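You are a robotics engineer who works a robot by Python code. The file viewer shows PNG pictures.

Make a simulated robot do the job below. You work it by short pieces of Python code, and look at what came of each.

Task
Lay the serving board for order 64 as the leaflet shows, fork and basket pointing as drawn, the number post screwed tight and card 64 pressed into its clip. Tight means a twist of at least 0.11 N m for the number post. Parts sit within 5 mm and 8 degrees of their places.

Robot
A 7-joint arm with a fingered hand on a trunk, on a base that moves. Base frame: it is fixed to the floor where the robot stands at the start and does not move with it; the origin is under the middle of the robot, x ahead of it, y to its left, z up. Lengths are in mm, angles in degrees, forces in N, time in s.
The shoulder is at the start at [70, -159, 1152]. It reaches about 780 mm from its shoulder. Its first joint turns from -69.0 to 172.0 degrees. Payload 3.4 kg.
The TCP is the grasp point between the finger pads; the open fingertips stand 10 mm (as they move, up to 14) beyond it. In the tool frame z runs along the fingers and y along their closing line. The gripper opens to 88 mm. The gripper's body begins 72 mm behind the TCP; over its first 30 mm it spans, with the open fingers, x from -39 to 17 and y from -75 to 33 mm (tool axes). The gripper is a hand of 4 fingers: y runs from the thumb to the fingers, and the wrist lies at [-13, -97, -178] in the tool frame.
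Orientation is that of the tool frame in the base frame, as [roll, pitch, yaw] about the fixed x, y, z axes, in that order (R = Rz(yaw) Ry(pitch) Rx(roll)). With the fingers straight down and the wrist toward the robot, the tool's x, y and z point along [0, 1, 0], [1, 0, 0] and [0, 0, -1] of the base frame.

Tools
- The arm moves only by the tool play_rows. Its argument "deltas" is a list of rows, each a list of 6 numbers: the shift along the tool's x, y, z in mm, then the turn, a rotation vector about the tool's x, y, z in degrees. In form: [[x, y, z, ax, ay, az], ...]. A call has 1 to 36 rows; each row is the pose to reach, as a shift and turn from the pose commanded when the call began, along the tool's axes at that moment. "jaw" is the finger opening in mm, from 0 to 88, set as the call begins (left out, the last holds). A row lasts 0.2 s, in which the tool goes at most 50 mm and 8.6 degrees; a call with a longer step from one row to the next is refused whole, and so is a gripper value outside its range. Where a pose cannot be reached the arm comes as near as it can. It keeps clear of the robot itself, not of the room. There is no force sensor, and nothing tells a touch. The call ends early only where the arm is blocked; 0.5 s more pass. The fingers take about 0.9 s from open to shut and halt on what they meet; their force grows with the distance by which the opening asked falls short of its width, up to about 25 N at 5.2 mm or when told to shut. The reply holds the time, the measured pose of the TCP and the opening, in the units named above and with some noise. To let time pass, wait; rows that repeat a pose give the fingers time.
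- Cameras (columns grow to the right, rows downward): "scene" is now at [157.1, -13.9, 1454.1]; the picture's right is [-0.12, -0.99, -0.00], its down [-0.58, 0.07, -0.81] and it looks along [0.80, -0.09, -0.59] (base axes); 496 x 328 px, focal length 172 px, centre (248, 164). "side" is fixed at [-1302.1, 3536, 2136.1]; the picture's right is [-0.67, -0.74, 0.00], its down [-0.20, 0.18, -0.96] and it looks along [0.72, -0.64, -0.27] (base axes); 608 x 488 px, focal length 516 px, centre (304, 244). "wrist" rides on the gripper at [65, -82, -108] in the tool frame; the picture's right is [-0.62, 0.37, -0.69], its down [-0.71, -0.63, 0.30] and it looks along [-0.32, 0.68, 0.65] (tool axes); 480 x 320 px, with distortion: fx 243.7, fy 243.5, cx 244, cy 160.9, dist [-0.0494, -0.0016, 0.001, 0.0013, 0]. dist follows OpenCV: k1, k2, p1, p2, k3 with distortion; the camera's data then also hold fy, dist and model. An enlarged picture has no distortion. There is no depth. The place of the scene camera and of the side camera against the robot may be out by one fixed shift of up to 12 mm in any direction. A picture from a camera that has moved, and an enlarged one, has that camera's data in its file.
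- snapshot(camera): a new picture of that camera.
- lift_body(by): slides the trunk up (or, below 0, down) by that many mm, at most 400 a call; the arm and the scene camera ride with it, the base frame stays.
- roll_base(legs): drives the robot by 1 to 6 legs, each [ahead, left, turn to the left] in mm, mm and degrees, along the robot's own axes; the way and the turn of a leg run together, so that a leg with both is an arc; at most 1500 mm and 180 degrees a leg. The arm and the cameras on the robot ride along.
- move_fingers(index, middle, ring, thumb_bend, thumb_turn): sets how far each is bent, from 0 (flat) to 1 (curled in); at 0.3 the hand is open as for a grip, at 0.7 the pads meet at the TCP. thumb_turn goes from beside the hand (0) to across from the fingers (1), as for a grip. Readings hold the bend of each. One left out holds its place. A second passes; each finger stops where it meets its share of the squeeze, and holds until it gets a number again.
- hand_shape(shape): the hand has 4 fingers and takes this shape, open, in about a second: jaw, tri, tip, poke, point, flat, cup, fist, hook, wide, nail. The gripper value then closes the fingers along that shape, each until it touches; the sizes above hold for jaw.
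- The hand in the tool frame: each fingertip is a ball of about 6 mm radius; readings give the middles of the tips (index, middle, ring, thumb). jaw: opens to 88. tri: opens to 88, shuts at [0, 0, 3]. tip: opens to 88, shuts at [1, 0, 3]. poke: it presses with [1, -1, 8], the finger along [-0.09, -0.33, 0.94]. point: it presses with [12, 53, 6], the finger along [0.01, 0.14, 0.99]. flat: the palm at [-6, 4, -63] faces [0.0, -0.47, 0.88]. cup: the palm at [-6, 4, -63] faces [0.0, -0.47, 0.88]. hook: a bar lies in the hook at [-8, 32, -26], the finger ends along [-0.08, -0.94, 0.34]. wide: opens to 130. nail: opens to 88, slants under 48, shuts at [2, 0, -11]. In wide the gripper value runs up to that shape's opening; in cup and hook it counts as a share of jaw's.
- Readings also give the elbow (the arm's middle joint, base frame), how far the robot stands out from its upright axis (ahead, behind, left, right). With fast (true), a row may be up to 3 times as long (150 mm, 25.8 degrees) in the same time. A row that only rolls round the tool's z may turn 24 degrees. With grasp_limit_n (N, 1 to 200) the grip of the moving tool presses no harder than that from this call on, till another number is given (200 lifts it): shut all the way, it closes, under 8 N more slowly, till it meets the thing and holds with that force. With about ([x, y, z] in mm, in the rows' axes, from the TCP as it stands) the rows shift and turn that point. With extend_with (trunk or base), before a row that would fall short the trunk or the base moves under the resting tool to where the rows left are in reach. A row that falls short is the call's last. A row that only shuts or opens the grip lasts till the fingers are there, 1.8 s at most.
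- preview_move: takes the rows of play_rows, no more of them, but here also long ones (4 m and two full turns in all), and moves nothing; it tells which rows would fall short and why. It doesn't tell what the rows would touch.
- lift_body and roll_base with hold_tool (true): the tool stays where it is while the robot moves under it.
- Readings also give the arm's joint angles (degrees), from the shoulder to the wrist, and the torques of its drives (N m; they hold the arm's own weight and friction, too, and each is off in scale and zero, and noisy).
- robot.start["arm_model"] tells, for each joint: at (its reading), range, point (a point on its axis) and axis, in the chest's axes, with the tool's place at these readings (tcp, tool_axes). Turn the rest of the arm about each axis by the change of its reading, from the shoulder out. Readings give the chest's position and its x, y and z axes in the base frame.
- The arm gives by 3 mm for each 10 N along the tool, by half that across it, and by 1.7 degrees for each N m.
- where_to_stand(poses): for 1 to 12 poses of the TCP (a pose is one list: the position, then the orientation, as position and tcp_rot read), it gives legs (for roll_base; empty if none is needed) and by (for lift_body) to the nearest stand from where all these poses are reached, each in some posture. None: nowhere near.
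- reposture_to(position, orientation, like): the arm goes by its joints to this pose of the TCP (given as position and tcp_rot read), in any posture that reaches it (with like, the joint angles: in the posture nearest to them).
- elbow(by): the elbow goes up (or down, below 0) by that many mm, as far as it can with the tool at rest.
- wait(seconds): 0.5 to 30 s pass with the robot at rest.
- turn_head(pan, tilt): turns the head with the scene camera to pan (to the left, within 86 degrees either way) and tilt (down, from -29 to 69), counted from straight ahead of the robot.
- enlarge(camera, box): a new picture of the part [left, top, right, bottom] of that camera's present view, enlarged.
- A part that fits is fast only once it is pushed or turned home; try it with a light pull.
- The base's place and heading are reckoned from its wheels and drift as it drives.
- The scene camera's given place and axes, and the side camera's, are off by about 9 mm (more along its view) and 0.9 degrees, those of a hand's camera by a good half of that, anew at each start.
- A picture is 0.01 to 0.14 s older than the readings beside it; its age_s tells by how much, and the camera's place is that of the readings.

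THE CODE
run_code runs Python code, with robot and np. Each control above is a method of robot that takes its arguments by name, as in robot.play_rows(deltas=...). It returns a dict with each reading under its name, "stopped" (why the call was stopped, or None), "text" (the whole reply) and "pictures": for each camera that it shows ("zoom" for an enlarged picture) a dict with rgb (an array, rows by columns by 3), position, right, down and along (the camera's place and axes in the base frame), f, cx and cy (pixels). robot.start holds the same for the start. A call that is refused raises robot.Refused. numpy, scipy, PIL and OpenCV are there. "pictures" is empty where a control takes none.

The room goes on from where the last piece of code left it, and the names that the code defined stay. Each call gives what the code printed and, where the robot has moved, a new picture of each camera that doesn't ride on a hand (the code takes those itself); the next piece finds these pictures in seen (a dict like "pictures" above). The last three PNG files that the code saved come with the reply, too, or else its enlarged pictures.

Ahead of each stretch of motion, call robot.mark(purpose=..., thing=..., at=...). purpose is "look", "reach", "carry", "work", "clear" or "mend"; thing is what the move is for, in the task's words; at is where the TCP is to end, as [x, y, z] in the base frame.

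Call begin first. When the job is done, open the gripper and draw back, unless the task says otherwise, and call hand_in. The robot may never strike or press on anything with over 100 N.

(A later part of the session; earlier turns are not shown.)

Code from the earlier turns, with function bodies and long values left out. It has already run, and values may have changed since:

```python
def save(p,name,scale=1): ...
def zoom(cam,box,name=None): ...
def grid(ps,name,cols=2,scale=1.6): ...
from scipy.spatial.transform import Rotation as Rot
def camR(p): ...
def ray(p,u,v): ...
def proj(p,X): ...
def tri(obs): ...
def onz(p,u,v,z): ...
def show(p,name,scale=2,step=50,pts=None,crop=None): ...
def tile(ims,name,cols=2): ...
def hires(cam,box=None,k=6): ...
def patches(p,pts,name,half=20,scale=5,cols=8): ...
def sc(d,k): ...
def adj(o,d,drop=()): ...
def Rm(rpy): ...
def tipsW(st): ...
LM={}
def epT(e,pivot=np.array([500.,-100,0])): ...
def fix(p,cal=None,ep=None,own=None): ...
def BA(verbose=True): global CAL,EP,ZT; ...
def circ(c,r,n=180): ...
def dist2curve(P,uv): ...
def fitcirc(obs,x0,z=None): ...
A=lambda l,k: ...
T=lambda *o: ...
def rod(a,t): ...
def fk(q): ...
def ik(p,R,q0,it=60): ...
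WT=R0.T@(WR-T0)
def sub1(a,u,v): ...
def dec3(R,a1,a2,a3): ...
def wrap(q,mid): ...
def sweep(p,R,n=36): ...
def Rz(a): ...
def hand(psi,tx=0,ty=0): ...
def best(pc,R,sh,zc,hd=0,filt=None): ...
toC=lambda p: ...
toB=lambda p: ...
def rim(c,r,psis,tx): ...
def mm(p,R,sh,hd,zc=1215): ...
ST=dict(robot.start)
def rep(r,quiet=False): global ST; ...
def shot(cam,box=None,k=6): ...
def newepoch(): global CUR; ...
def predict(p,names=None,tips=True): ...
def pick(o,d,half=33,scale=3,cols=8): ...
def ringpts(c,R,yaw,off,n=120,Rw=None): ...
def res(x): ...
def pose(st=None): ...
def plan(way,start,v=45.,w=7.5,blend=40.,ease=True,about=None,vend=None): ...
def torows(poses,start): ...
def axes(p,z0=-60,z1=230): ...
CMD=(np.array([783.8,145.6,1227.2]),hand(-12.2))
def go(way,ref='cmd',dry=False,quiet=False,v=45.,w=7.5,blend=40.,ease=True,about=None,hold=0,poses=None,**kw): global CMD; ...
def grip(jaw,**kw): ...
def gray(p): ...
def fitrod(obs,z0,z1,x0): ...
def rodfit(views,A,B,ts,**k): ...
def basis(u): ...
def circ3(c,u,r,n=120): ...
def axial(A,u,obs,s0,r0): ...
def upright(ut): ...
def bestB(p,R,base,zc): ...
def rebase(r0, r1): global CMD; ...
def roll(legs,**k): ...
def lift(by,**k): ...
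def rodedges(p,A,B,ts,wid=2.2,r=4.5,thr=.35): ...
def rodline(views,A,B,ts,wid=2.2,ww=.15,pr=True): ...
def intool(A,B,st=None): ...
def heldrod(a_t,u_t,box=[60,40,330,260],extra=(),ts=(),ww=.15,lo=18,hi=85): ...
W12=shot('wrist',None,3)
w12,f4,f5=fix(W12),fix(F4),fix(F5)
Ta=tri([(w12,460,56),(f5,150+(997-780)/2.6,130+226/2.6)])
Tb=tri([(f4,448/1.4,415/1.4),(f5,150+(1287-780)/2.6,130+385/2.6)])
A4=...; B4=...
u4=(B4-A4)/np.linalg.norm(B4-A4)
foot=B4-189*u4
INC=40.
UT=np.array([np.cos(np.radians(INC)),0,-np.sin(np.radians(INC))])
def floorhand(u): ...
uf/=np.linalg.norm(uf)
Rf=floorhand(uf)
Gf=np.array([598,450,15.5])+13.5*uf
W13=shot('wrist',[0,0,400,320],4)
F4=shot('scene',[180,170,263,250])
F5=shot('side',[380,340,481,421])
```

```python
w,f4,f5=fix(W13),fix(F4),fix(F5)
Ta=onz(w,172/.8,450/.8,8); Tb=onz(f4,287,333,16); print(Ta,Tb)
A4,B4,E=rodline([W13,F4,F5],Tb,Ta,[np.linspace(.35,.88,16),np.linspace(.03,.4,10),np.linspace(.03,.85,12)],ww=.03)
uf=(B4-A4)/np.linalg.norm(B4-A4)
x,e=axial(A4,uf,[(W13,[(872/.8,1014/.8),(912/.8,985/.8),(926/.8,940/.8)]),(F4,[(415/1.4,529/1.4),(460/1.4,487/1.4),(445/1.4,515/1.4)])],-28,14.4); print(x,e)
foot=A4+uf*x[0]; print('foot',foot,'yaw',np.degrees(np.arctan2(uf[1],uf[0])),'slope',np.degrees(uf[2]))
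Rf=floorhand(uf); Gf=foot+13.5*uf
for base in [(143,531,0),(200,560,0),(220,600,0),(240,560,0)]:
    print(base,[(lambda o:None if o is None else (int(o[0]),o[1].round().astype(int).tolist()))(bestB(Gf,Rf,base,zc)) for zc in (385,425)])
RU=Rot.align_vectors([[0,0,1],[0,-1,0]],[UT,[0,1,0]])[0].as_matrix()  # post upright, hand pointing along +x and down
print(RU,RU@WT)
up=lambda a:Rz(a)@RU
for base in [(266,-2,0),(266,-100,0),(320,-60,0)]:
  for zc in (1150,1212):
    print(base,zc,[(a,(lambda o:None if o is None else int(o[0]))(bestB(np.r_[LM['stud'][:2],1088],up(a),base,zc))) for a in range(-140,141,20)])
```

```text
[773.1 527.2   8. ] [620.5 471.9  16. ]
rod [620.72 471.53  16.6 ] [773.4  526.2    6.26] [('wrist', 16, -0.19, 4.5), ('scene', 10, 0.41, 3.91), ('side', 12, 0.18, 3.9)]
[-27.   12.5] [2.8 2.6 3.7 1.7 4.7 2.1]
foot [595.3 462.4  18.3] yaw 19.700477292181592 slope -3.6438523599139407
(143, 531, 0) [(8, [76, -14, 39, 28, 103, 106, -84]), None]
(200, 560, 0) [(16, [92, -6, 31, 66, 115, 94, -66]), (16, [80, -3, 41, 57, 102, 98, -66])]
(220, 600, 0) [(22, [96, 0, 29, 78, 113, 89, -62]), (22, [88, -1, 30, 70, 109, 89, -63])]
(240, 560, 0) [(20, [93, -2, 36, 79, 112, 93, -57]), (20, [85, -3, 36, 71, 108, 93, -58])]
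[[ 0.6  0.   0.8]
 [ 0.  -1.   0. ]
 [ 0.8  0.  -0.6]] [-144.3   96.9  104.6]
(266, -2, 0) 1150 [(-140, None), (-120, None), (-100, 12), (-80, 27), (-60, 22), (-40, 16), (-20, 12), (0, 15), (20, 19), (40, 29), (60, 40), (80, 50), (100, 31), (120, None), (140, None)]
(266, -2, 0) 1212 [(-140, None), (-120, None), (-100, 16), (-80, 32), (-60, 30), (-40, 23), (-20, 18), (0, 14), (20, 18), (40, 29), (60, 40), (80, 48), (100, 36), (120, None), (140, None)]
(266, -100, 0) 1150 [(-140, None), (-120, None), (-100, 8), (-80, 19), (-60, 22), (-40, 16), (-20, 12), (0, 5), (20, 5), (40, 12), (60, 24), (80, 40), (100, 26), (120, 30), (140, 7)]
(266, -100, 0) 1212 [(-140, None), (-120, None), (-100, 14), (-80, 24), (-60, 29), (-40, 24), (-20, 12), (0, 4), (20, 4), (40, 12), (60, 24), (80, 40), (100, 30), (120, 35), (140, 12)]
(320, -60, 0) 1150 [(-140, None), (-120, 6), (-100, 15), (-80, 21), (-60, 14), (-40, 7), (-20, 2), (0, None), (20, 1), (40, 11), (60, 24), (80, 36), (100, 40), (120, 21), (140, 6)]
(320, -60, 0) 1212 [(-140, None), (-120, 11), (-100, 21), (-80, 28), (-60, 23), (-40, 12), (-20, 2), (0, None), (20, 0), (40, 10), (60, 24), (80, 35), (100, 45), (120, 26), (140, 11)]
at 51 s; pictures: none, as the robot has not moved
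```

```python
r=roll([[78,62,0]],hold_tool=True)
GT=np.array([.4,0,3.1]); Gf[2]=16.4
way=[(Gf-Rf[:,2]*34,Rf)]
go(way,about=GT,dry=True); go(way+[(Gf,Rf)],about=GT,dry=True)
```

```text
{'time': 53.7, 'position': [679.3, 475.8, 62.2], 'tcp_rot': [-179.9, -0.1, 16.5], 'width': 50.7, 'bend': [0.46, 0.46, 0.95, 0.48, 1.0], 'fingertips': [[7.5, 32.0, 2.4], [-6.1, 32.6, 3.6], [-21.5, -6.1, -47.2], [0.0, -33.5, 1.6]], 'joint angles': [103.7, 12.3, 36.3, 99.0, -99.0, -72.5, 160.2], 'joint torques': [9.51, 0.89, 3.51, -0.54, -0.21, -0.23, 0.02], 'elbow': [563.7, 393.0, 467.3], 'chest position': [220.9, 592.8, 422.5], 'robot x, y, heading': [222.8, 592.5, 0.2]}
8 rows; every row is in reach
fingertips at the last pose, as now bent (base frame): [[647.0, 445.0, 37.0], [637.0, 440.0, 46.0], [648.0, 485.0, 92.0], [621.0, 505.0, 42.0]]
8 rows; every row is in reach
fingertips at the last pose, as now bent (base frame): [[625.0, 437.0, 12.0], [615.0, 432.0, 21.0], [626.0, 478.0, 68.0], [599.0, 497.0, 18.0]]
at 54 s; pictures: scene, side
```

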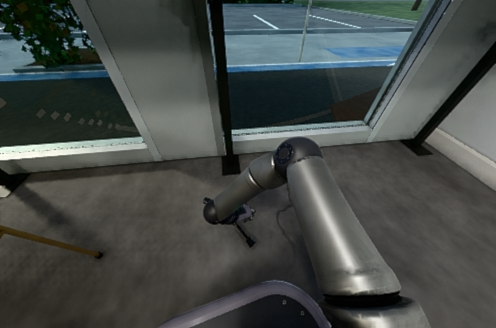

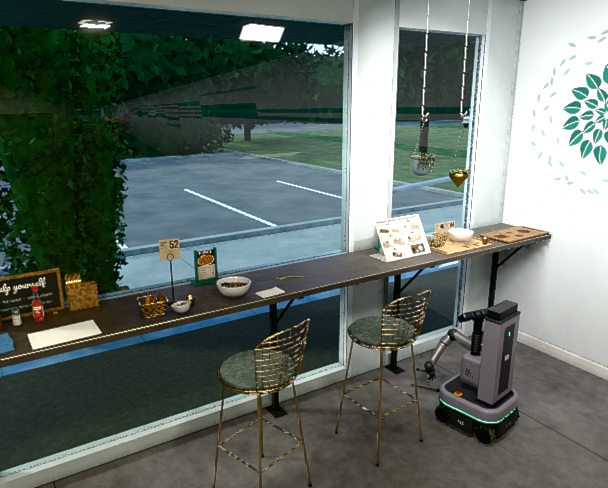

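```python
go(way,about=GT,jaw=44)
PROF=[(0,14.4),(15,12.),(24.5,12.),(28.5,4.5),(110,4.5),(189,4.5)]
def postpts(foot,u,n=24): return np.vstack([circ3(foot+u*s,u,r,n) for s,r in PROF])
W14=shot('wrist',[0,0,400,320],4); F4=shot('scene',[200,190,283,270]); F5=shot('side',[380,340,481,421])
M=postpts(foot,uf)
show(W14,'g1.png',.8,200,np.vstack([axes(W14),proj(fix(W14),M)])); tile([show(F4,None,1.4,50,np.vstack([axes(F4),proj(fix(F4),M)])),show(F5,None,2.6,50,np.vstack([axes(F5),proj(fix(F5),M)]),(150,130,450,350))],'g2.png')
```

```text
{'time': 56.1, 'position': [635.4, 475.2, 42.6], 'tcp_rot': [180.0, 43.5, 19.8], 'width': 43.9, 'bend': [0.5, 0.5, 0.95, 0.5, 1.0], 'fingertips': [[7.4, 28.9, 2.6], [-6.7, 28.0, 2.5], [-20.6, -6.3, -45.5], [0.0, -28.4, 1.7]], 'joint angles': [86.8, 0.5, 38.0, 64.9, -75.4, -96.5, 114.1], 'joint torques': [9.5, -0.61, 3.06, -1.35, -0.17, -0.33, 0.0], 'elbow': [567.7, 448.9, 389.7], 'chest position': [221.0, 592.1, 426.7], 'robot x, y, heading': [222.7, 592.4, 0.2]}
meas-cmd [ 3.57 -0.31 -0.92] [ 0.05 -0.14  0.1 ]
at 56 s; pictures: scene, side, g1.png, g2.png
```

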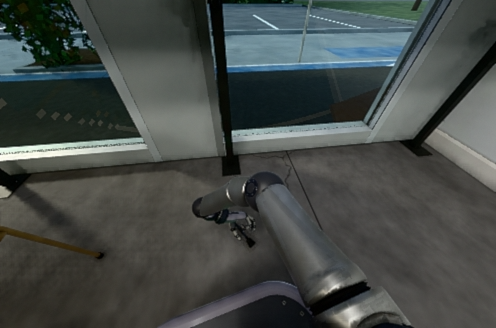

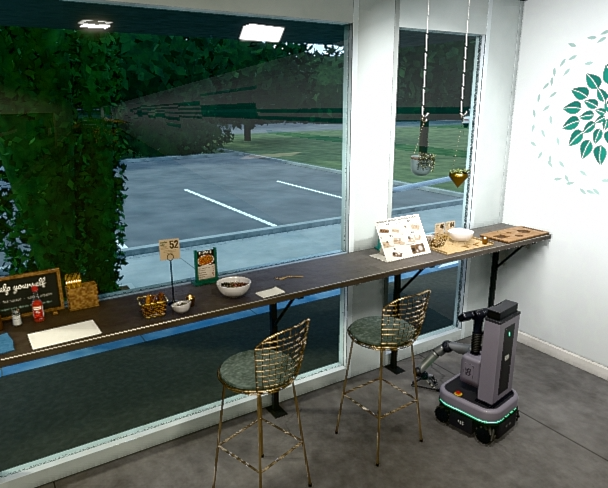

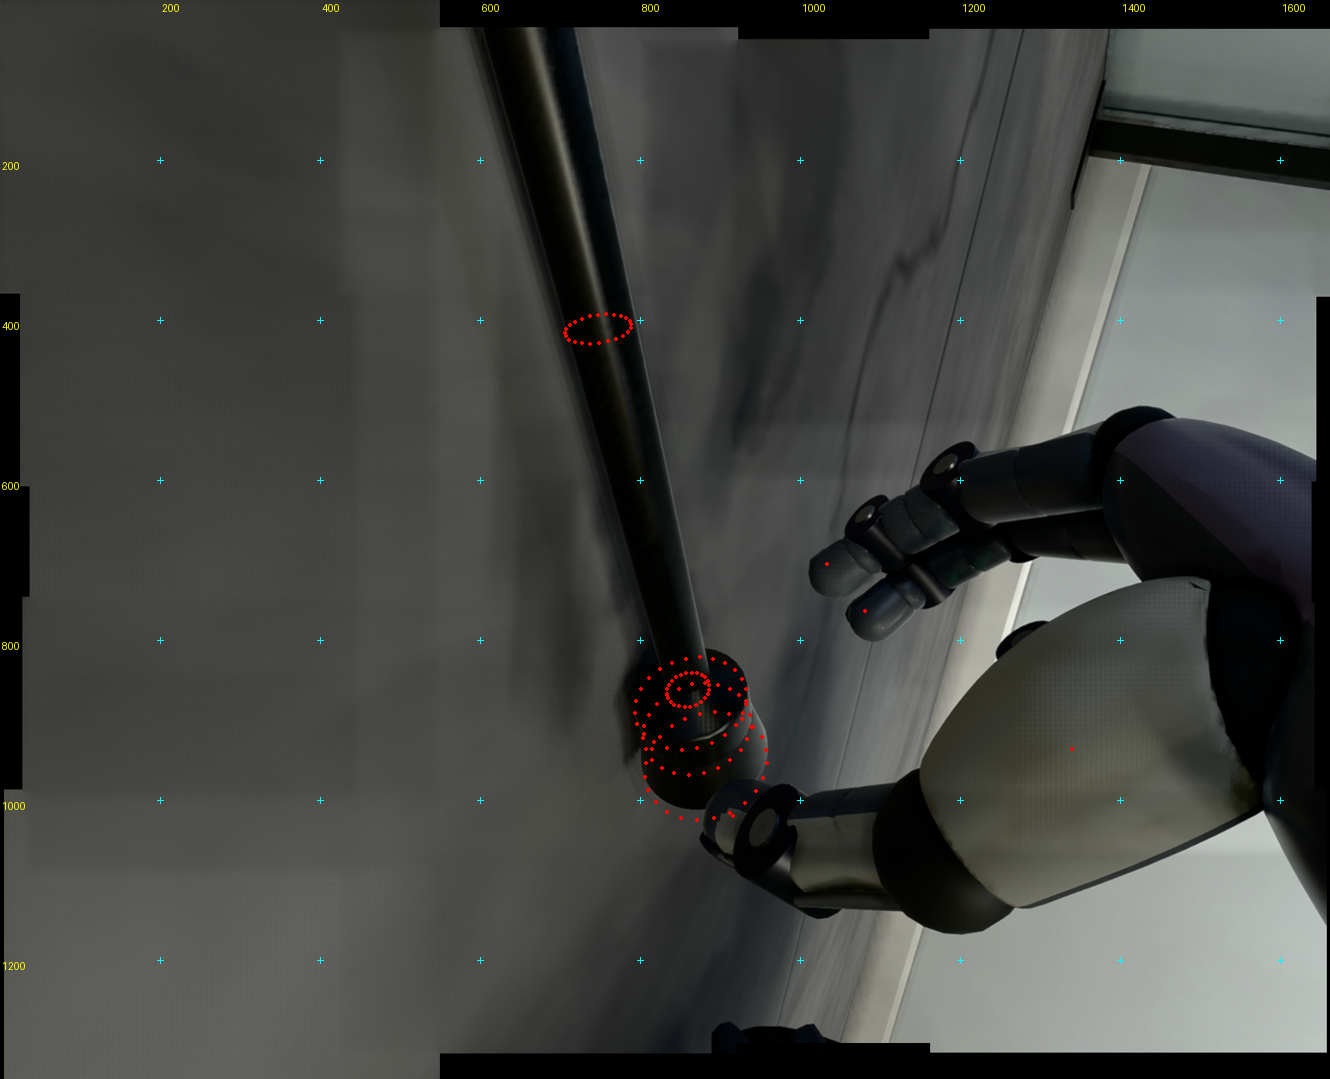

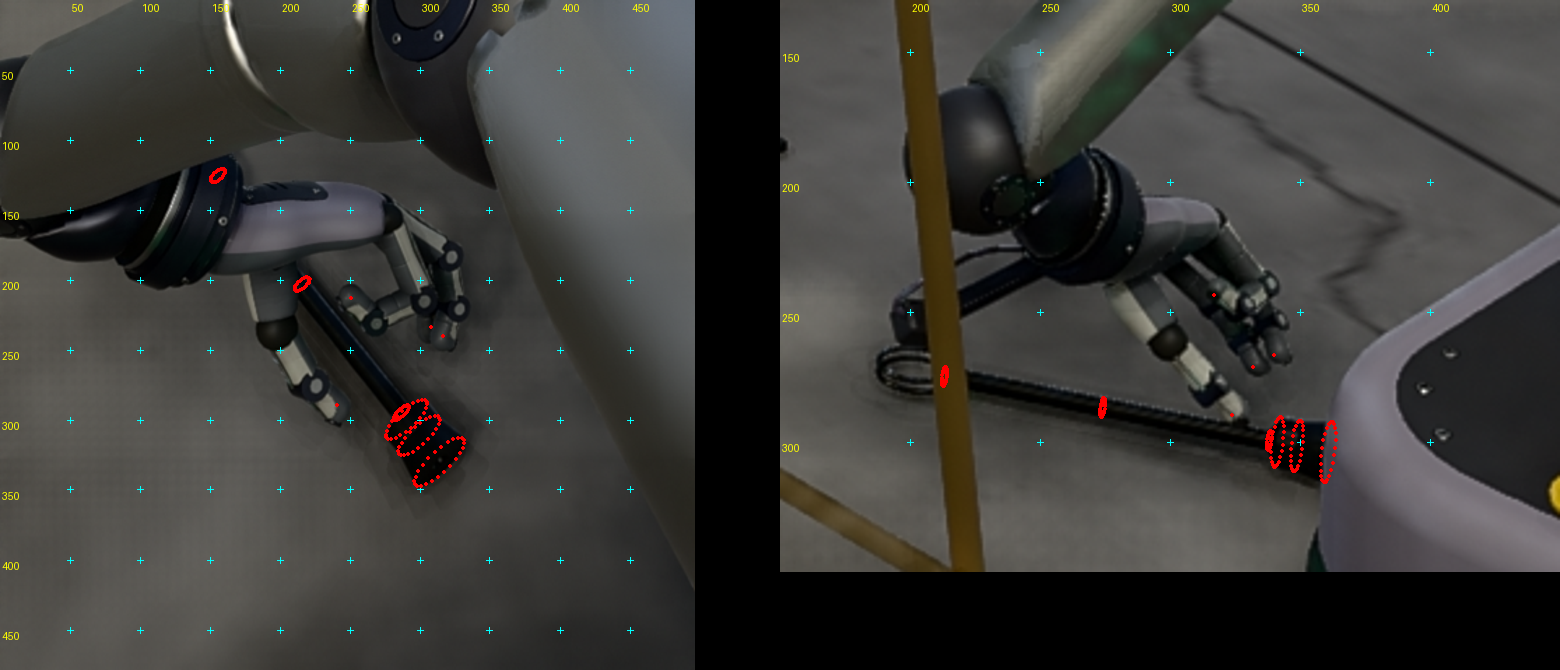

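```python
A4,B4,E=rodline([W14,F4],foot+uf*30,foot+uf*160,[np.linspace(.05,.8,16),np.linspace(.03,.55,12)],ww=.05)
uf=(B4-A4)/np.linalg.norm(B4-A4)
x,e=axial(A4,uf,[(W14,np.array([(692,809),(660,795),(767,745)])/.8)],-28,14.4); print(x,e)
x2,e=axial(A4,uf,[(W14,np.array([(747,690),(705,649),(695,739),(725,732)])/.8)],-4,12); print(x2,e)
foot=A4+uf*(x[0]+x2[0]-24.5)/2; print('foot',foot,'yaw',np.degrees(np.arctan2(uf[1],uf[0])),'slope',np.degrees(uf[2]))
M=postpts(foot,uf); tile([show(W14,None,2,0,proj(fix(W14),M),(720,740,1060,1060)),show(F4,None,3,0,proj(fix(F4),M),(200,200,400,400))],'g1.png')
```

```text
rod [623.5  472.56  16.56] [744.45 520.41  12.47] [('wrist', 16, -0.0, 4.32), ('scene', 12, 0.01, 4.03)]
[-25.1  14.7] [1.6 2.8 1.5]
[-2.8 12.1] [1.  0.6 3.9 3.5]
foot [599.1 462.9  17.4] yaw 21.58328672935117 slope -1.8013807391692331
at 56 s; pictures: g1.png
```

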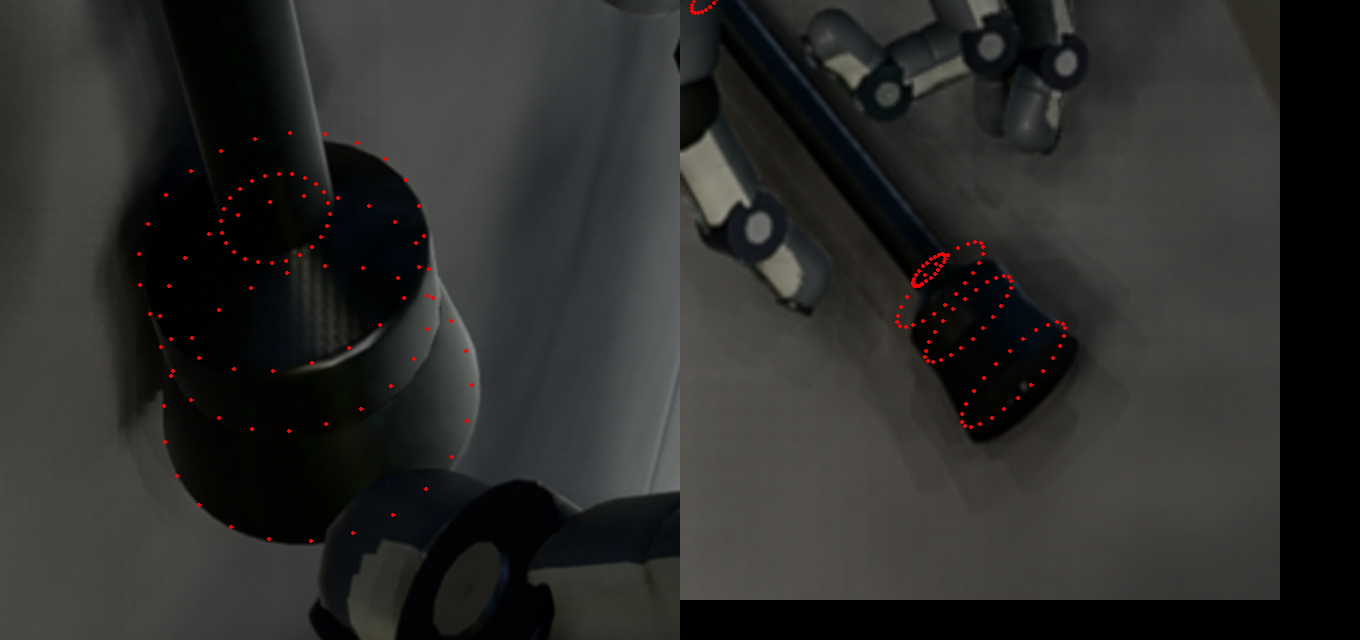

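```python
uf=np.array([np.cos(np.radians(20.5)),np.sin(np.radians(20.5)),-.05]); uf/=np.linalg.norm(uf); foot=foot-uf*1.0
Rf=floorhand(uf); Gf=foot+13.5*uf; off=pose()[0]-CMD[0]
go([(Gf-off*.9,Rf)],about=GT,v=14,jaw=38)
W15=shot('wrist',[160,100,340,260],4); F4=shot('scene',[200,210,283,265])
P,R=pose(); print('foot mid in tool',R.T@(Gf-P))
M=postpts(foot,uf); tile([show(W15,None,1.2,0,np.vstack([axes(W15),proj(fix(W15),M)])),show(F4,None,3,0,np.vstack([axes(F4),proj(fix(F4),M)]),(180,60,420,280))],'g1.png')
```

```text
{'time': 57.3, 'position': [610.4, 466.4, 20.9], 'tcp_rot': [180.0, 42.8, 20.4], 'width': 38.3, 'bend': [0.53, 0.52, 0.95, 0.52, 1.0], 'fingertips': [[7.0, 25.5, 4.2], [-7.0, 24.8, 4.5], [-21.5, -6.4, -45.9], [-0.4, -25.2, 1.7]], 'joint angles': [85.8, 1.6, 36.2, 70.2, -76.4, -92.4, 118.7], 'joint torques': [9.19, 0.48, 2.91, -0.76, -0.1, -0.31, 0.05], 'elbow': [566.8, 443.4, 383.4], 'chest position': [221.0, 592.1, 426.7], 'robot x, y, heading': [222.7, 592.4, 0.2]}
meas-cmd [ 1.08 -1.81  0.77] [ 0.02 -0.06 -0.1 ]
foot mid in tool [ 3.3 -0.7  2.6]
at 57 s; pictures: scene, side, g1.png
```

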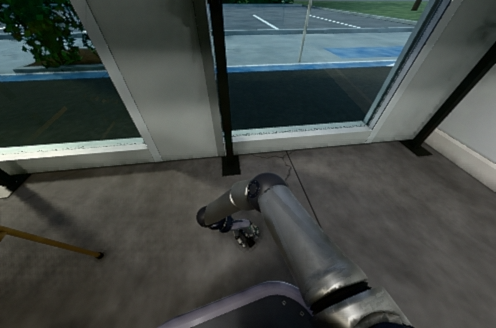

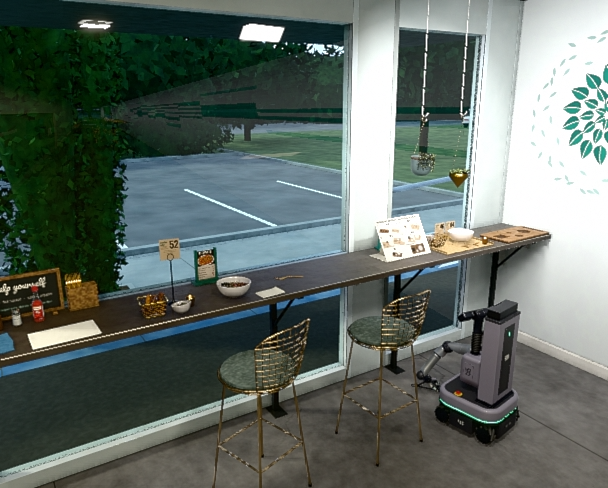

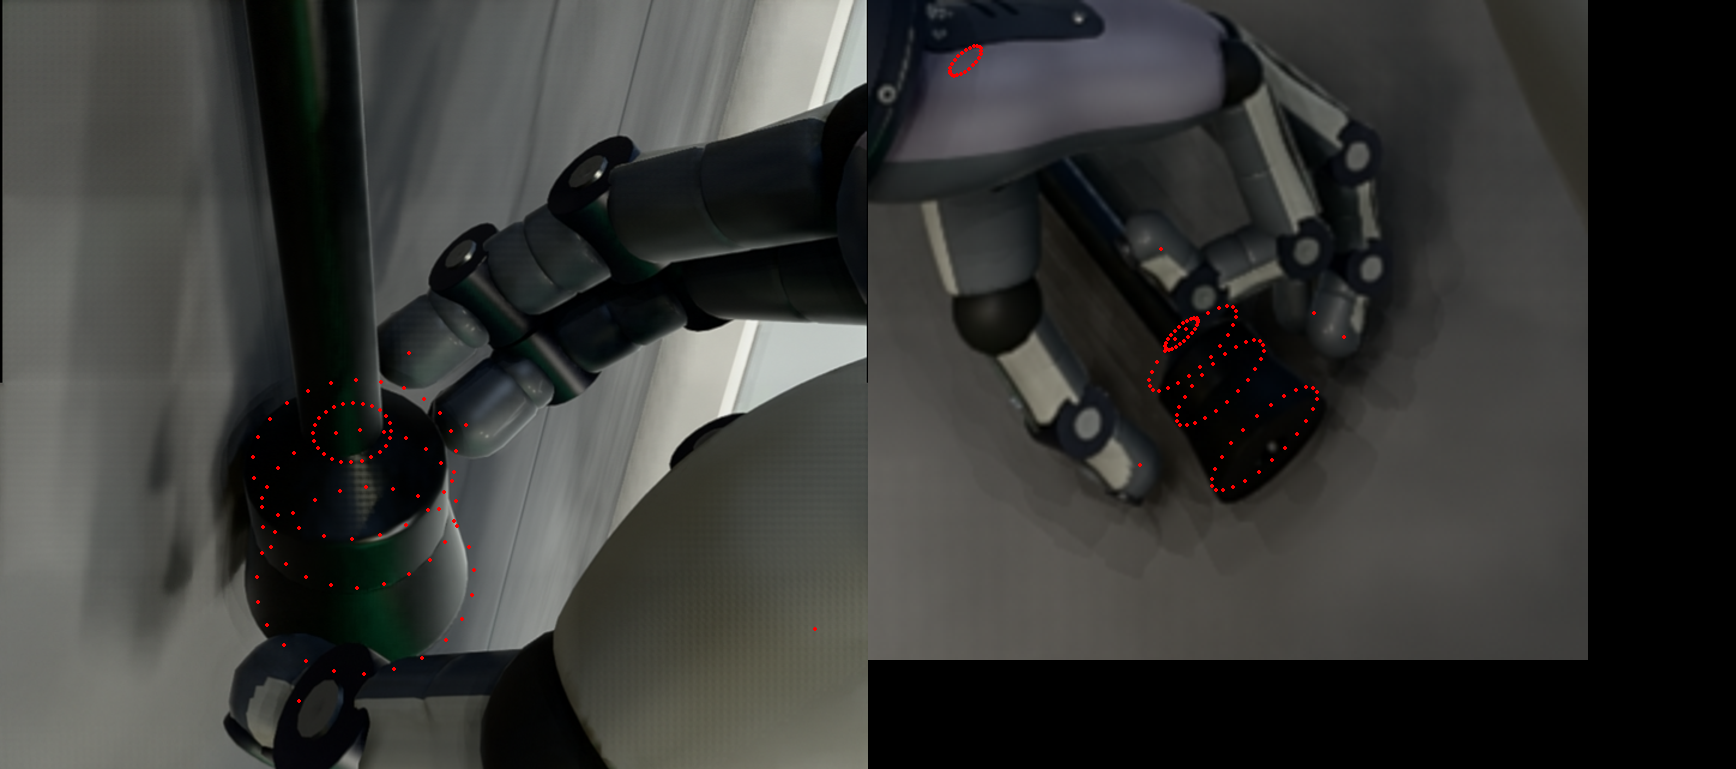

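```python
go([(CMD[0]+uf*2.2+[0,0,-2.9],CMD[1])],hold=1)
r=grip(0,grasp_limit_n=15)
def heldpost(foot_t,u_t,box=[160,0,340,240],extra=(),ts=(),ww=.0):
    W=shot('wrist',box,4); P,R=pose(); f=P+R@foot_t; u=R@u_t
    A,B,E=rodline([W]+list(extra),f+u*30,f+u*160,[np.linspace(.05,.65,16)]+list(ts),ww=ww); return A,B,W,E
P,R=pose(); foot_t=R.T@(foot-P); u_t=R.T@uf
W16=shot('wrist',[160,100,340,260],4); F4=shot('scene',[200,210,283,265])
tile([show(W16,None,1.2,0,np.vstack([axes(W16),proj(fix(W16),M)])),show(F4,None,3,0,np.vstack([axes(F4),proj(fix(F4),M)]),(180,60,420,280))],'g1.png')
```

```text
{'time': 58.0, 'position': [614.7, 469.2, 18.5], 'tcp_rot': [-179.8, 42.9, 20.5], 'width': 38.3, 'bend': [0.53, 0.52, 0.95, 0.52, 1.0], 'fingertips': [[7.0, 25.5, 4.2], [-7.0, 24.8, 4.5], [-21.5, -6.4, -45.9], [-0.4, -25.2, 1.7]], 'joint angles': [85.0, 1.1, 36.1, 68.6, -76.4, -92.4, 118.0], 'joint torques': [9.18, -0.78, 3.04, -1.16, -0.04, -0.41, -0.06], 'elbow': [565.9, 447.4, 379.9], 'chest position': [221.0, 592.1, 426.7], 'robot x, y, heading': [222.7, 592.4, 0.2]}
meas-cmd [3.32 0.22 1.38] [ 0.12  0.09 -0.14]
{'time': 59.5, 'position': [614.6, 469.4, 18.2], 'tcp_rot': [-179.8, 42.9, 20.5], 'width': 21.4, 'bend': [0.62, 0.62, 0.97, 0.6, 1.0], 'fingertips': [[7.3, 15.4, 2.2], [-8.5, 15.2, 3.2], [-20.4, -5.7, -49.3], [0.2, -16.8, 2.1]], 'joint angles': [85.0, 1.1, 36.1, 68.6, -76.4, -92.4, 118.0], 'joint torques': [9.27, -0.48, 3.02, -1.06, -0.12, -0.41, -0.02], 'elbow': [565.9, 447.4, 379.9], 'chest position': [221.0, 592.1, 426.7], 'robot x, y, heading': [222.7, 592.4, 0.2]}
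meas-cmd [3.22 0.42 1.08] [ 0.12  0.09 -0.14]
at 59 s; pictures: scene, side, g1.png
```

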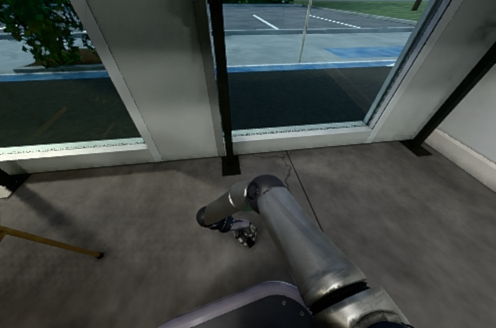

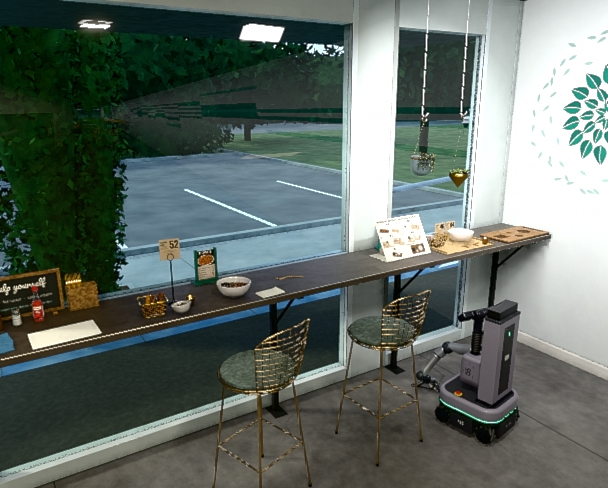

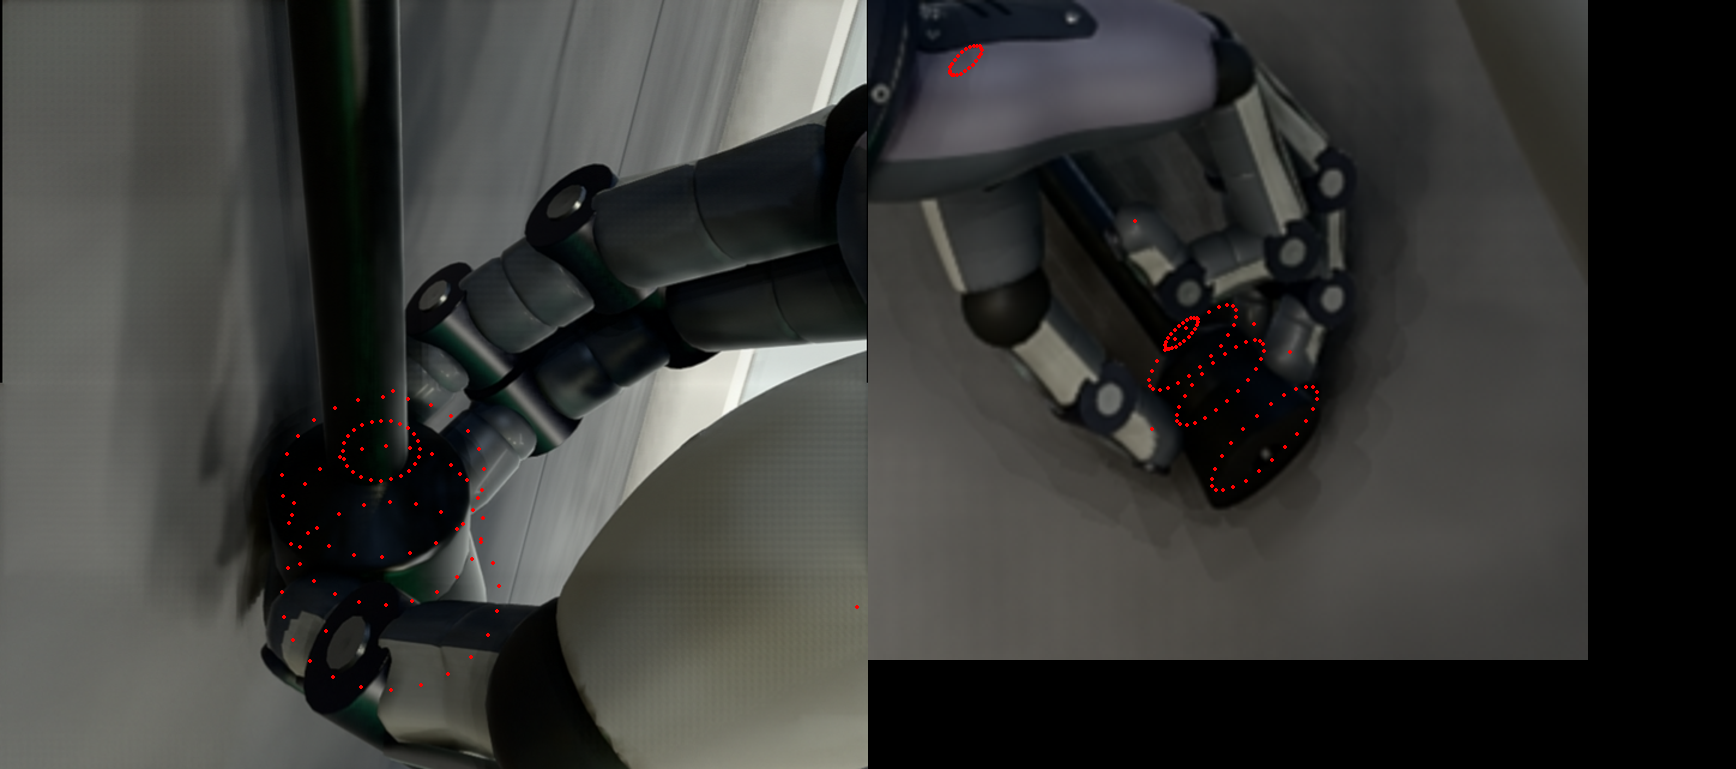

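```python
def tipsonpost(foot,u):
    for n,X in tipsW(ST).items():
        if n=='ringf': continue
        P,R=pose(); d=X-foot; s=d@u; lat=np.cross(u,R[:,1]); print(n,'s %.1f lat %.1f y %.1f r %.1f'%(s,d@lat,d@R[:,1],np.linalg.norm(d-s*u)))
Wb=shot('wrist',[160,0,340,160],4); P,R=pose()
A4,B4,E=rodline([Wb,F4],foot+uf*30,foot+uf*160,[np.linspace(.05,.65,16),np.linspace(.15,.4,8)],ww=.05)
u4=(B4-A4)/np.linalg.norm(B4-A4)
x2,e=axial(A4,u4,[(W16,np.array([(469,495),(372,570),(440,430),(440,550)])/1.2)],-4,12); print(x2,e)
f4=A4+u4*(x2[0]-24.5); print(f4,u4*57.3); tipsonpost(f4,u4)
# constrained: the thumb touches the cylinder, so the axis lies 16 mm from its middle
for dy in(-2,-1,0,1,2):
    c=fix(W16)['position']; sh_=A4+u4*x2[0]; d=(sh_-c)/np.linalg.norm(sh_-c); print(dy); tipsonpost(f4+d*dy*1.5,u4)
```

```text
rod [625.31 475.51  15.11] [749.38 514.3    7.8 ] [('wrist', 12, -0.01, 4.44), ('scene', 7, 0.05, 3.94)]
[-5.  12.3] [2.1 1.  1.  2.3]
[597.2 466.7  16.8] [54.6 17.1 -3.2]
index s 22.3 lat 3.9 y 18.9 r 18.2
middle s 9.5 lat -5.4 y 18.7 r 19.0
thumb s 15.2 lat -0.7 y -13.3 r 14.1
-2
index s 20.1 lat 4.8 y 20.6 r 20.2
middle s 7.3 lat -4.5 y 20.4 r 20.6
thumb s 13.0 lat 0.2 y -11.6 r 12.3
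-1
index s 21.2 lat 4.4 y 19.8 r 19.2
middle s 8.4 lat -4.9 y 19.6 r 19.8
thumb s 14.1 lat -0.2 y -12.4 r 13.2
0
index s 22.3 lat 3.9 y 18.9 r 18.2
middle s 9.5 lat -5.4 y 18.7 r 19.0
thumb s 15.2 lat -0.7 y -13.3 r 14.1
1
index s 23.4 lat 3.5 y 18.1 r 17.3
middle s 10.6 lat -5.8 y 17.9 r 18.3
thumb s 16.4 lat -1.1 y -14.1 r 15.0
2
index s 24.6 lat 3.1 y 17.3 r 16.3
middle s 11.8 lat -6.2 y 17.1 r 17.6
thumb s 17.5 lat -1.5 y -14.9 r 15.9
at 59 s; pictures: 577_zoom.png, 578_zoom.png, 579_zoom.png
```

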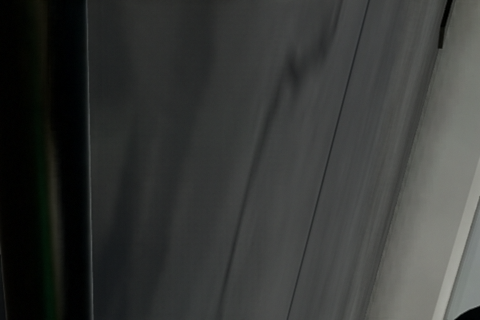

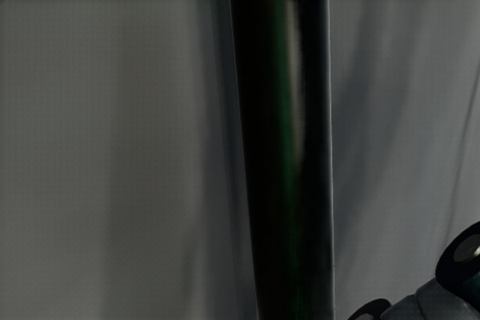

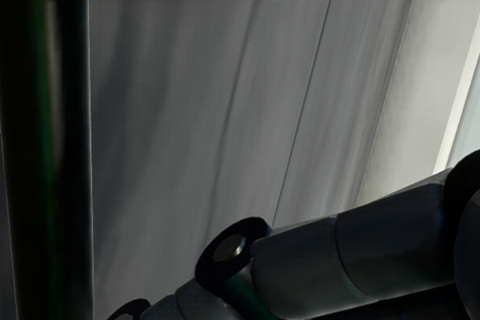

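```python
grip(33,quiet=True)
P0=pose()[0]; want=P0-u4*4.2
go([(CMD[0]-u4*3.6,CMD[1])],hold=1,quiet=True); print('miss',pose()[0]-want)
```

```text
meas-cmd [3.22 0.42 1.18] [ 0.12  0.09 -0.14]
meas-cmd [ 1.95 -2.11  0.47] [ 0.12  0.09 -0.14]
miss [-0.7 -2.3 -0.7]
at 61 s; pictures: scene, side
```

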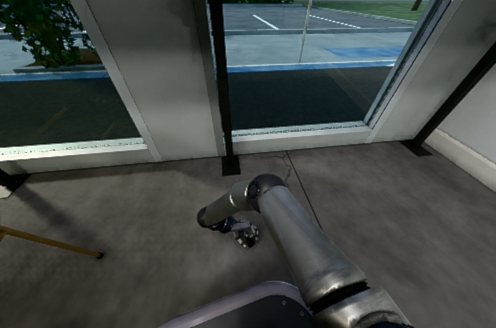

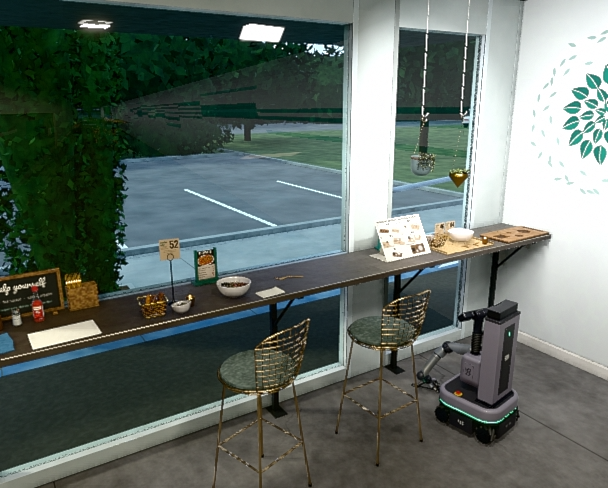

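```python
r=grip(0,grasp_limit_n=18)
P,R=pose(); ua=R.T@u4; fa=np.array([.3,-.5,3.])-ua*11.5
def wpost(fa,ua,extra=(),ts=(),ww=.05):
    W=shot('wrist',[160,0,340,260],4); P,R=pose(); f=P+R@fa; u=R@ua
    A,B,E=rodline([W]+list(extra),f+u*30,f+u*160,[np.linspace(.05,.6,16)]+list(ts),ww=ww,wid=3); u=(B-A)/np.linalg.norm(B-A)
    with np.printoptions(precision=2): print('in tool',R.T@(A-P),np.degrees(R.T@u-UT))
    return A,u,W,E
_,_,Wa_,E=wpost(fa,ua)
go([(CMD[0]+[0,0,30],CMD[1])],v=12)
_,_,Wb_,E=wpost(fa,ua)
rep(robot.wait(seconds=1))
_,_,Wc_,E=wpost(fa,ua)
tile([show(w,None,.7,0,axes(w)) for w in(Wa_,Wb_,Wc_)],'g1.png',3)
```

```text
{'time': 62.7, 'position': [609.9, 465.8, 17.8], 'tcp_rot': [-179.8, 42.9, 20.6], 'width': 20.1, 'bend': [0.62, 0.62, 0.97, 0.61, 1.0], 'fingertips': [[6.3, 15.2, 3.2], [-8.2, 15.0, 2.6], [-21.0, -6.7, -49.5], [0.0, -16.5, 2.3]], 'joint angles': [85.4, 1.5, 36.0, 69.8, -76.4, -92.1, 118.6], 'joint torques': [9.23, -0.61, 3.0, -1.02, -0.07, -0.42, -0.03], 'elbow': [569.1, 443.6, 382.0], 'chest position': [221.0, 592.1, 426.7], 'robot x, y, heading': [222.7, 592.4, 0.2]}
meas-cmd [ 1.95 -2.11  0.47] [ 0.12  0.09 -0.04]
rod [624.31 475.82  16.52] [751.55 502.75   3.64] [('wrist', 16, 0.0, 4.48)]
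in tool [ 13.33  -4.34 -10.63] [1.25 8.45 2.57]
{'time': 64.0, 'position': [609.3, 466.4, 46.7], 'tcp_rot': [-179.8, 42.9, 20.5], 'width': 18.3, 'bend': [0.61, 0.62, 1.0, 0.61, 1.0], 'fingertips': [[7.2, 16.2, 2.8], [-8.2, 15.0, 2.6], [-21.3, -3.8, -56.0], [0.0, -16.5, 2.3]], 'joint angles': [89.7, 3.7, 37.8, 75.6, -76.2, -94.0, 120.1], 'joint torques': [10.08, 0.62, 3.53, -0.7, 0.01, -0.52, 0.05], 'elbow': [569.4, 434.0, 409.7], 'chest position': [221.5, 592.4, 429.6], 'robot x, y, heading': [222.7, 592.4, 0.2]}
meas-cmd [ 1.35 -1.51 -0.63] [ 0.12  0.09 -0.14]
rod [625.32 470.81  42.95] [748.62 510.64  31.53] [('wrist', 16, -0.01, 4.61)]
in tool [14.67  1.45 -8.53] [1.3  2.46 1.69]
{'time': 65.0, 'position': [609.2, 466.3, 46.9], 'tcp_rot': [-179.8, 42.9, 20.5], 'width': 18.3, 'bend': [0.61, 0.62, 1.0, 0.61, 1.0], 'fingertips': [[7.4, 15.4, 3.5], [-8.2, 15.0, 2.6], [-21.3, -3.8, -56.0], [0.0, -16.5, 2.3]], 'joint angles': [89.8, 3.7, 37.8, 75.7, -76.1, -94.0, 120.1], 'joint torques': [9.88, 0.39, 3.41, -0.92, -0.07, -0.45, 0.01], 'elbow': [569.4, 434.0, 409.7], 'chest position': [221.5, 592.4, 429.6], 'robot x, y, heading': [222.7, 592.4, 0.2]}
rod [625.23 470.65  43.06] [748.16 511.72  31.83] [('wrist', 16, 0.0, 4.61)]
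in tool [14.73  1.52 -8.45] [1.27 1.89 1.61]
at 65 s; pictures: scene, side, g1.png
```

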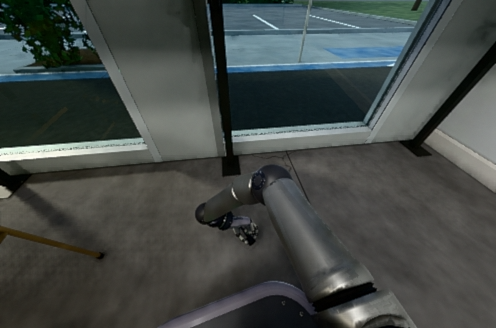

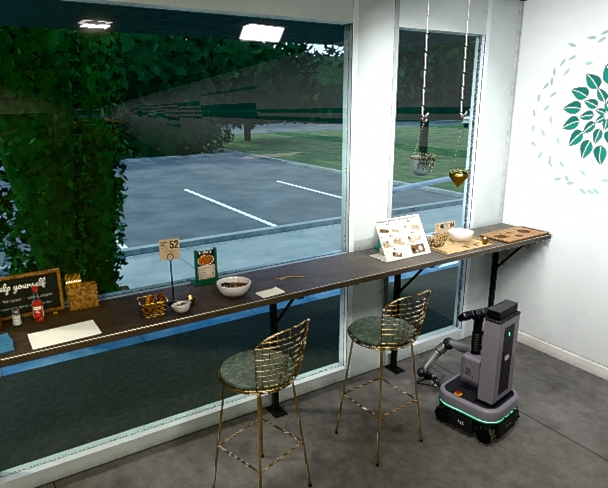

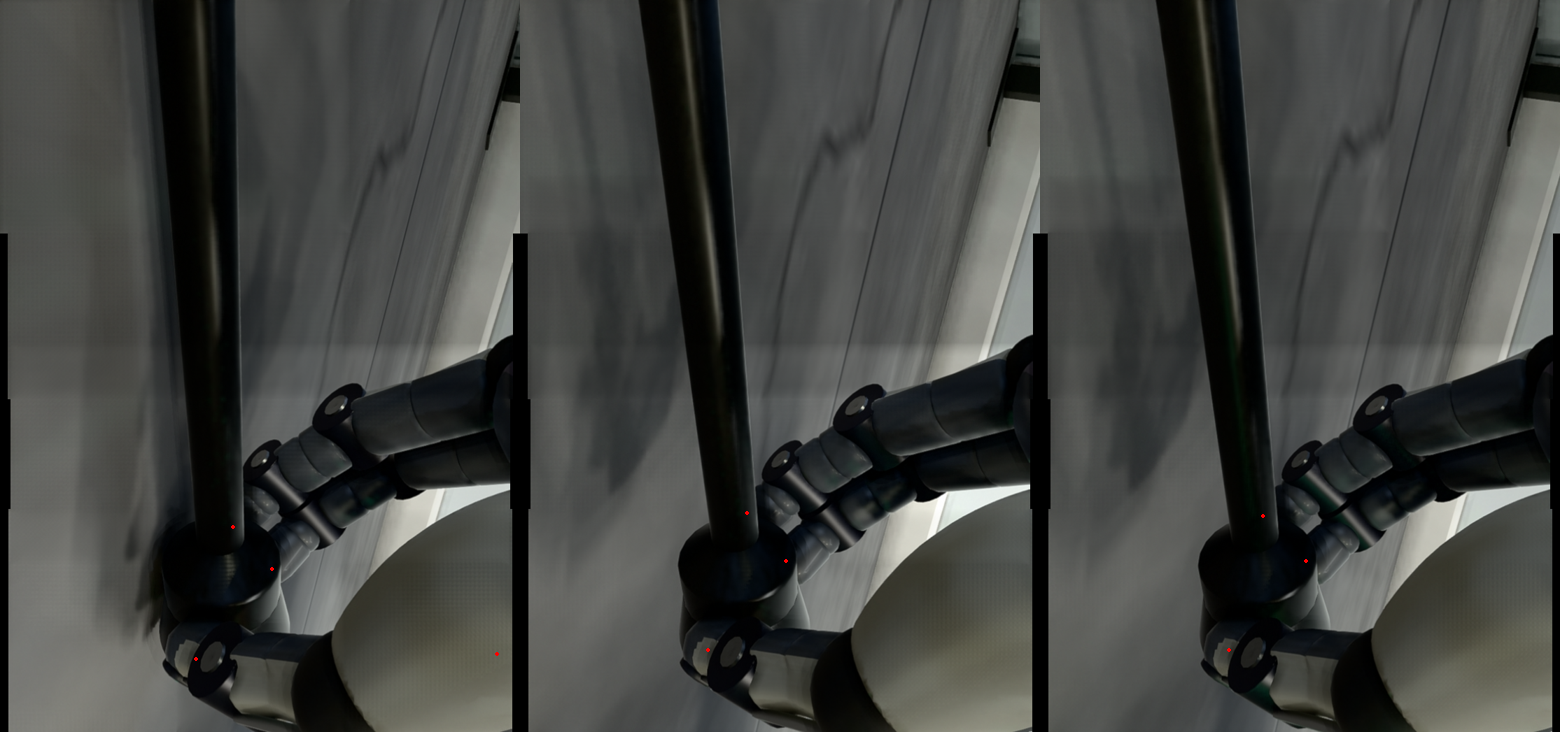

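```python
def segd(a,b,c,d):
    t=np.linspace(0,1,25)[:,None]; return np.linalg.norm((a+(b-a)*t)[:,None]-(c+(d-c)*t)[None],axis=2).min()
def follow(poses,fa=None,ua=None,every=3):
    q=np.array(ST['joint angles']); ch=np.array(ST['chest position']); Rc=np.array(ST['chest axes']).T
    for i,(p,R) in enumerate(poses):
        q,e=ik(Rc.T@(p-ch),Rc.T@R,q); J=fk(q)[2]@Rc.T+ch
        if i%every==0 or i==len(poses)-1:
            print(i,q.round(),round(e,1),'elb',J[3].round(),'' if fa is None else 'rod-forearm %.0f'%segd(p+R@fa,p+R@(fa+ua*225),J[3],J[5]))
way=[(CMD[0]+[5,0,50],CMD[1]@Rot.from_euler('y',0).as_matrix()),(np.array([650,440,250.]),up(25)),(np.array([670,392,368.]),up(70))]
ps=plan(way,CMD,40,7.5); follow(ps,fa,ua); go(way,dry=True,v=40)
```

```text
0 [ 93.   5.  38.  79. -75. -95. 121.] 0.0 elb [573. 430. 420.] rod-forearm 179
3 [108.  14.  40. 101. -81. -87. 135.] 0.0 elb [561. 387. 496.] rod-forearm 179
6 [121.  23.  38. 121. -95. -78. 154.] 0.0 elb [531. 344. 547.] rod-forearm 179
9 [ 125.   37.   39.  136. -119.  -81.  172.] 0.1 elb [497. 282. 546.] rod-forearm 179
12 [ 105.   58.   57.  144. -148.  -95.  172.] 12.9 elb [461. 212. 459.] rod-forearm 167
15 [  96.   82.   75.  144. -152.  -68.  146.] 32.5 elb [358. 162. 429.] rod-forearm 144
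18 [ 101.  100.   83.  141. -121.  -43.  103.] 0.2 elb [272. 154. 423.] rod-forearm 179
20 [103. 100.  88. 133. -95. -41.  75.] 0.0 elb [273. 154. 425.] rod-forearm 179
21 rows; would fall short: row 13, 14, 15, 16, 17, 18, 19, 20, 21 (row 13: joint 4, 7 at its end (1 is at the shoulder); short by 13.0 mm and 7.0 degrees; another posture of the arm reaches the last pose; with extend_with the robot looks for a place from which the rows are in reach)
fingertips at the last pose, as now bent (base frame): [[687.0, 392.0, 372.0], [684.0, 383.0, 361.0], [648.0, 340.0, 388.0], [657.0, 398.0, 367.0]]
at 65 s; pictures: scene, side
```

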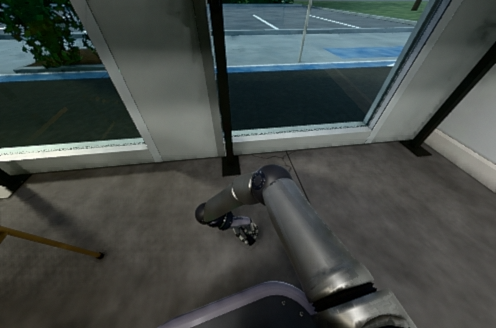

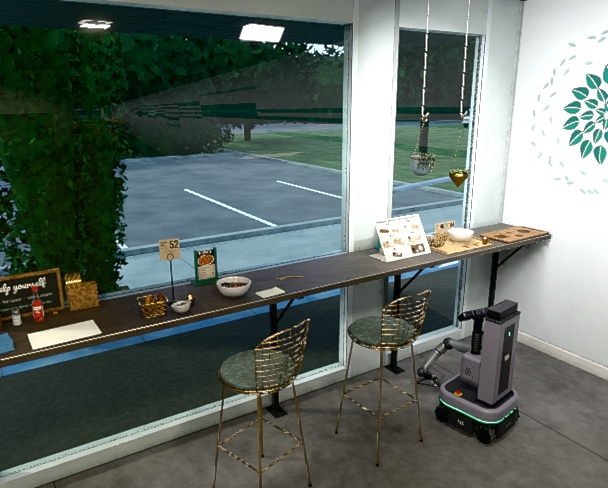

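```python
def sols(p,R,base,zc,neg=True,n=48):
    Rb=Rz(base[2]); pl=Rb.T@(np.array(p,float)-[base[0],base[1],zc]); return [o for o in sweep(pl,Rb.T@R,n) if (o[1][5]<0)==neg]
stud=LM['stud']
for a in range(100,-101,-20):
    s=[o for o in sols(np.r_[stud[:2],1088],up(a),(266,-2,0),1212) if o[2][2]>-110]
    s.sort(key=lambda o:o[2][2])
    print(a,[ (int(o[2][2]),o[1][4:].round().astype(int).tolist()) for o in s[::max(1,len(s)//4)]], (int(s[-1][2][2]),s[-1][1][4:].round().astype(int).tolist()) if s else None)
```

```text
100 [(-24, [-40, -84, -21]), (44, [-3, -77, -37]), (78, [87, -105, -67]), (92, [73, -98, -66]), (99, [60, -92, -63])] (100, [54, -89, -61])
80 [(-73, [-61, -68, 4]), (50, [-12, -51, -22]), (129, [35, -56, -51]), (147, [77, -79, -67])] (152, [64, -71, -64])
60 [(-87, [-79, -53, 31]), (14, [-48, -32, 16]), (109, [12, -25, -29]), (173, [61, -39, -63]), (189, [82, -55, -70])] (189, [82, -55, -70])
40 [(-93, [-110, -47, 69]), (-7, [-105, -29, 77]), (104, [-114, -6, 104]), (186, [103, -19, -95]), (215, [109, -43, -82])] (215, [109, -43, -82])
20 [(-107, [163, -90, -5]), (-33, [-140, -50, 118]), (76, [145, -73, -40]), (177, [140, -57, -63]), (231, [147, -37, -99])] (231, [147, -37, -99])
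0 [(-99, [-158, -82, 127]), (-37, [-153, -76, 140]), (57, [-149, -67, 158]), (184, [163, -37, -65])] (234, [-162, -38, -133])
-20 [(6, [-149, -97, 163]), (171, [-130, -71, -167]), (191, [-142, -19, -102]), (218, [-125, -56, -154]), (227, [-125, -34, -133])] (231, [-124, -39, -139])
-40 [(88, [-126, -103, -170]), (158, [-113, -87, -161]), (180, [-65, -26, -162]), (204, [-101, -69, -155]), (213, [-85, -44, -154])] (216, [-89, -50, -153])
-60 [(90, [-111, -112, -159]), (132, [-100, -101, -156]), (176, [-85, -84, -155]), (185, [-56, -57, -165]), (192, [-69, -67, -159])] (192, [-69, -67, -159])
-80 [(-95, [60, -88, 131]), (94, [-92, -114, -151]), (136, [-75, -100, -153]), (151, [-64, -91, -156]), (156, [-52, -83, -161])] (156, [-52, -83, -161])
-100 [(-91, [69, -115, 146]), (-40, [45, -103, 154]), (18, [21, -95, 166]), (97, [-60, -110, -153]), (104, [-48, -104, -158])] (105, [-42, -101, -160])
at 65 s; pictures: none, as the robot has not moved
```

```python
way=[(CMD[0]+[10,0,35],CMD[1]),(np.array([700,440,330.]),up(80))]
ps=plan(way,CMD,40,7.5); follow(ps,fa,ua); go(way,dry=True,v=40)
print('ring end z',[round((p+R@(fa+ua*224))[2]) for p,R in ps]); print('camera z',[round((p+R@[65,-82,-108])[2]) for p,R in ps])
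```

```text
0 [ 92.   4.  38.  78. -76. -95. 120.] 0.3 elb [573. 431. 418.] rod-forearm 179
3 [109.  16.  41. 100. -83. -84. 123.] 0.0 elb [558. 375. 497.] rod-forearm 179
6 [122.  32.  40. 118. -96. -72. 123.] 0.0 elb [512. 303. 543.] rod-forearm 179
9 [ 133.   51.   38.  128. -108.  -60.  116.] 0.0 elb [445. 228. 542.] rod-forearm 179
12 [ 141.   72.   36.  131. -111.  -47.  100.] 0.0 elb [376. 175. 496.] rod-forearm 179
15 [144.  85.  36. 127. -96. -31.  73.] 0.1 elb [334. 158. 448.] rod-forearm 179
16 [144.  86.  36. 126. -92. -29.  69.] 0.0 elb [332. 157. 445.] rod-forearm 179
17 rows; every row is in reach
fingertips at the last pose, as now bent (base frame): [[717.0, 443.0, 334.0], [715.0, 433.0, 323.0], [687.0, 385.0, 350.0], [686.0, 443.0, 329.0]]
ring end z [50, 87, 124, 162, 200, 237, 274, 310, 345, 378, 410, 439, 467, 492, 514, 534, 540]
camera z [99, 133, 166, 198, 228, 258, 285, 311, 335, 357, 377, 395, 411, 425, 437, 446, 449]
at 65 s; pictures: scene, side
```

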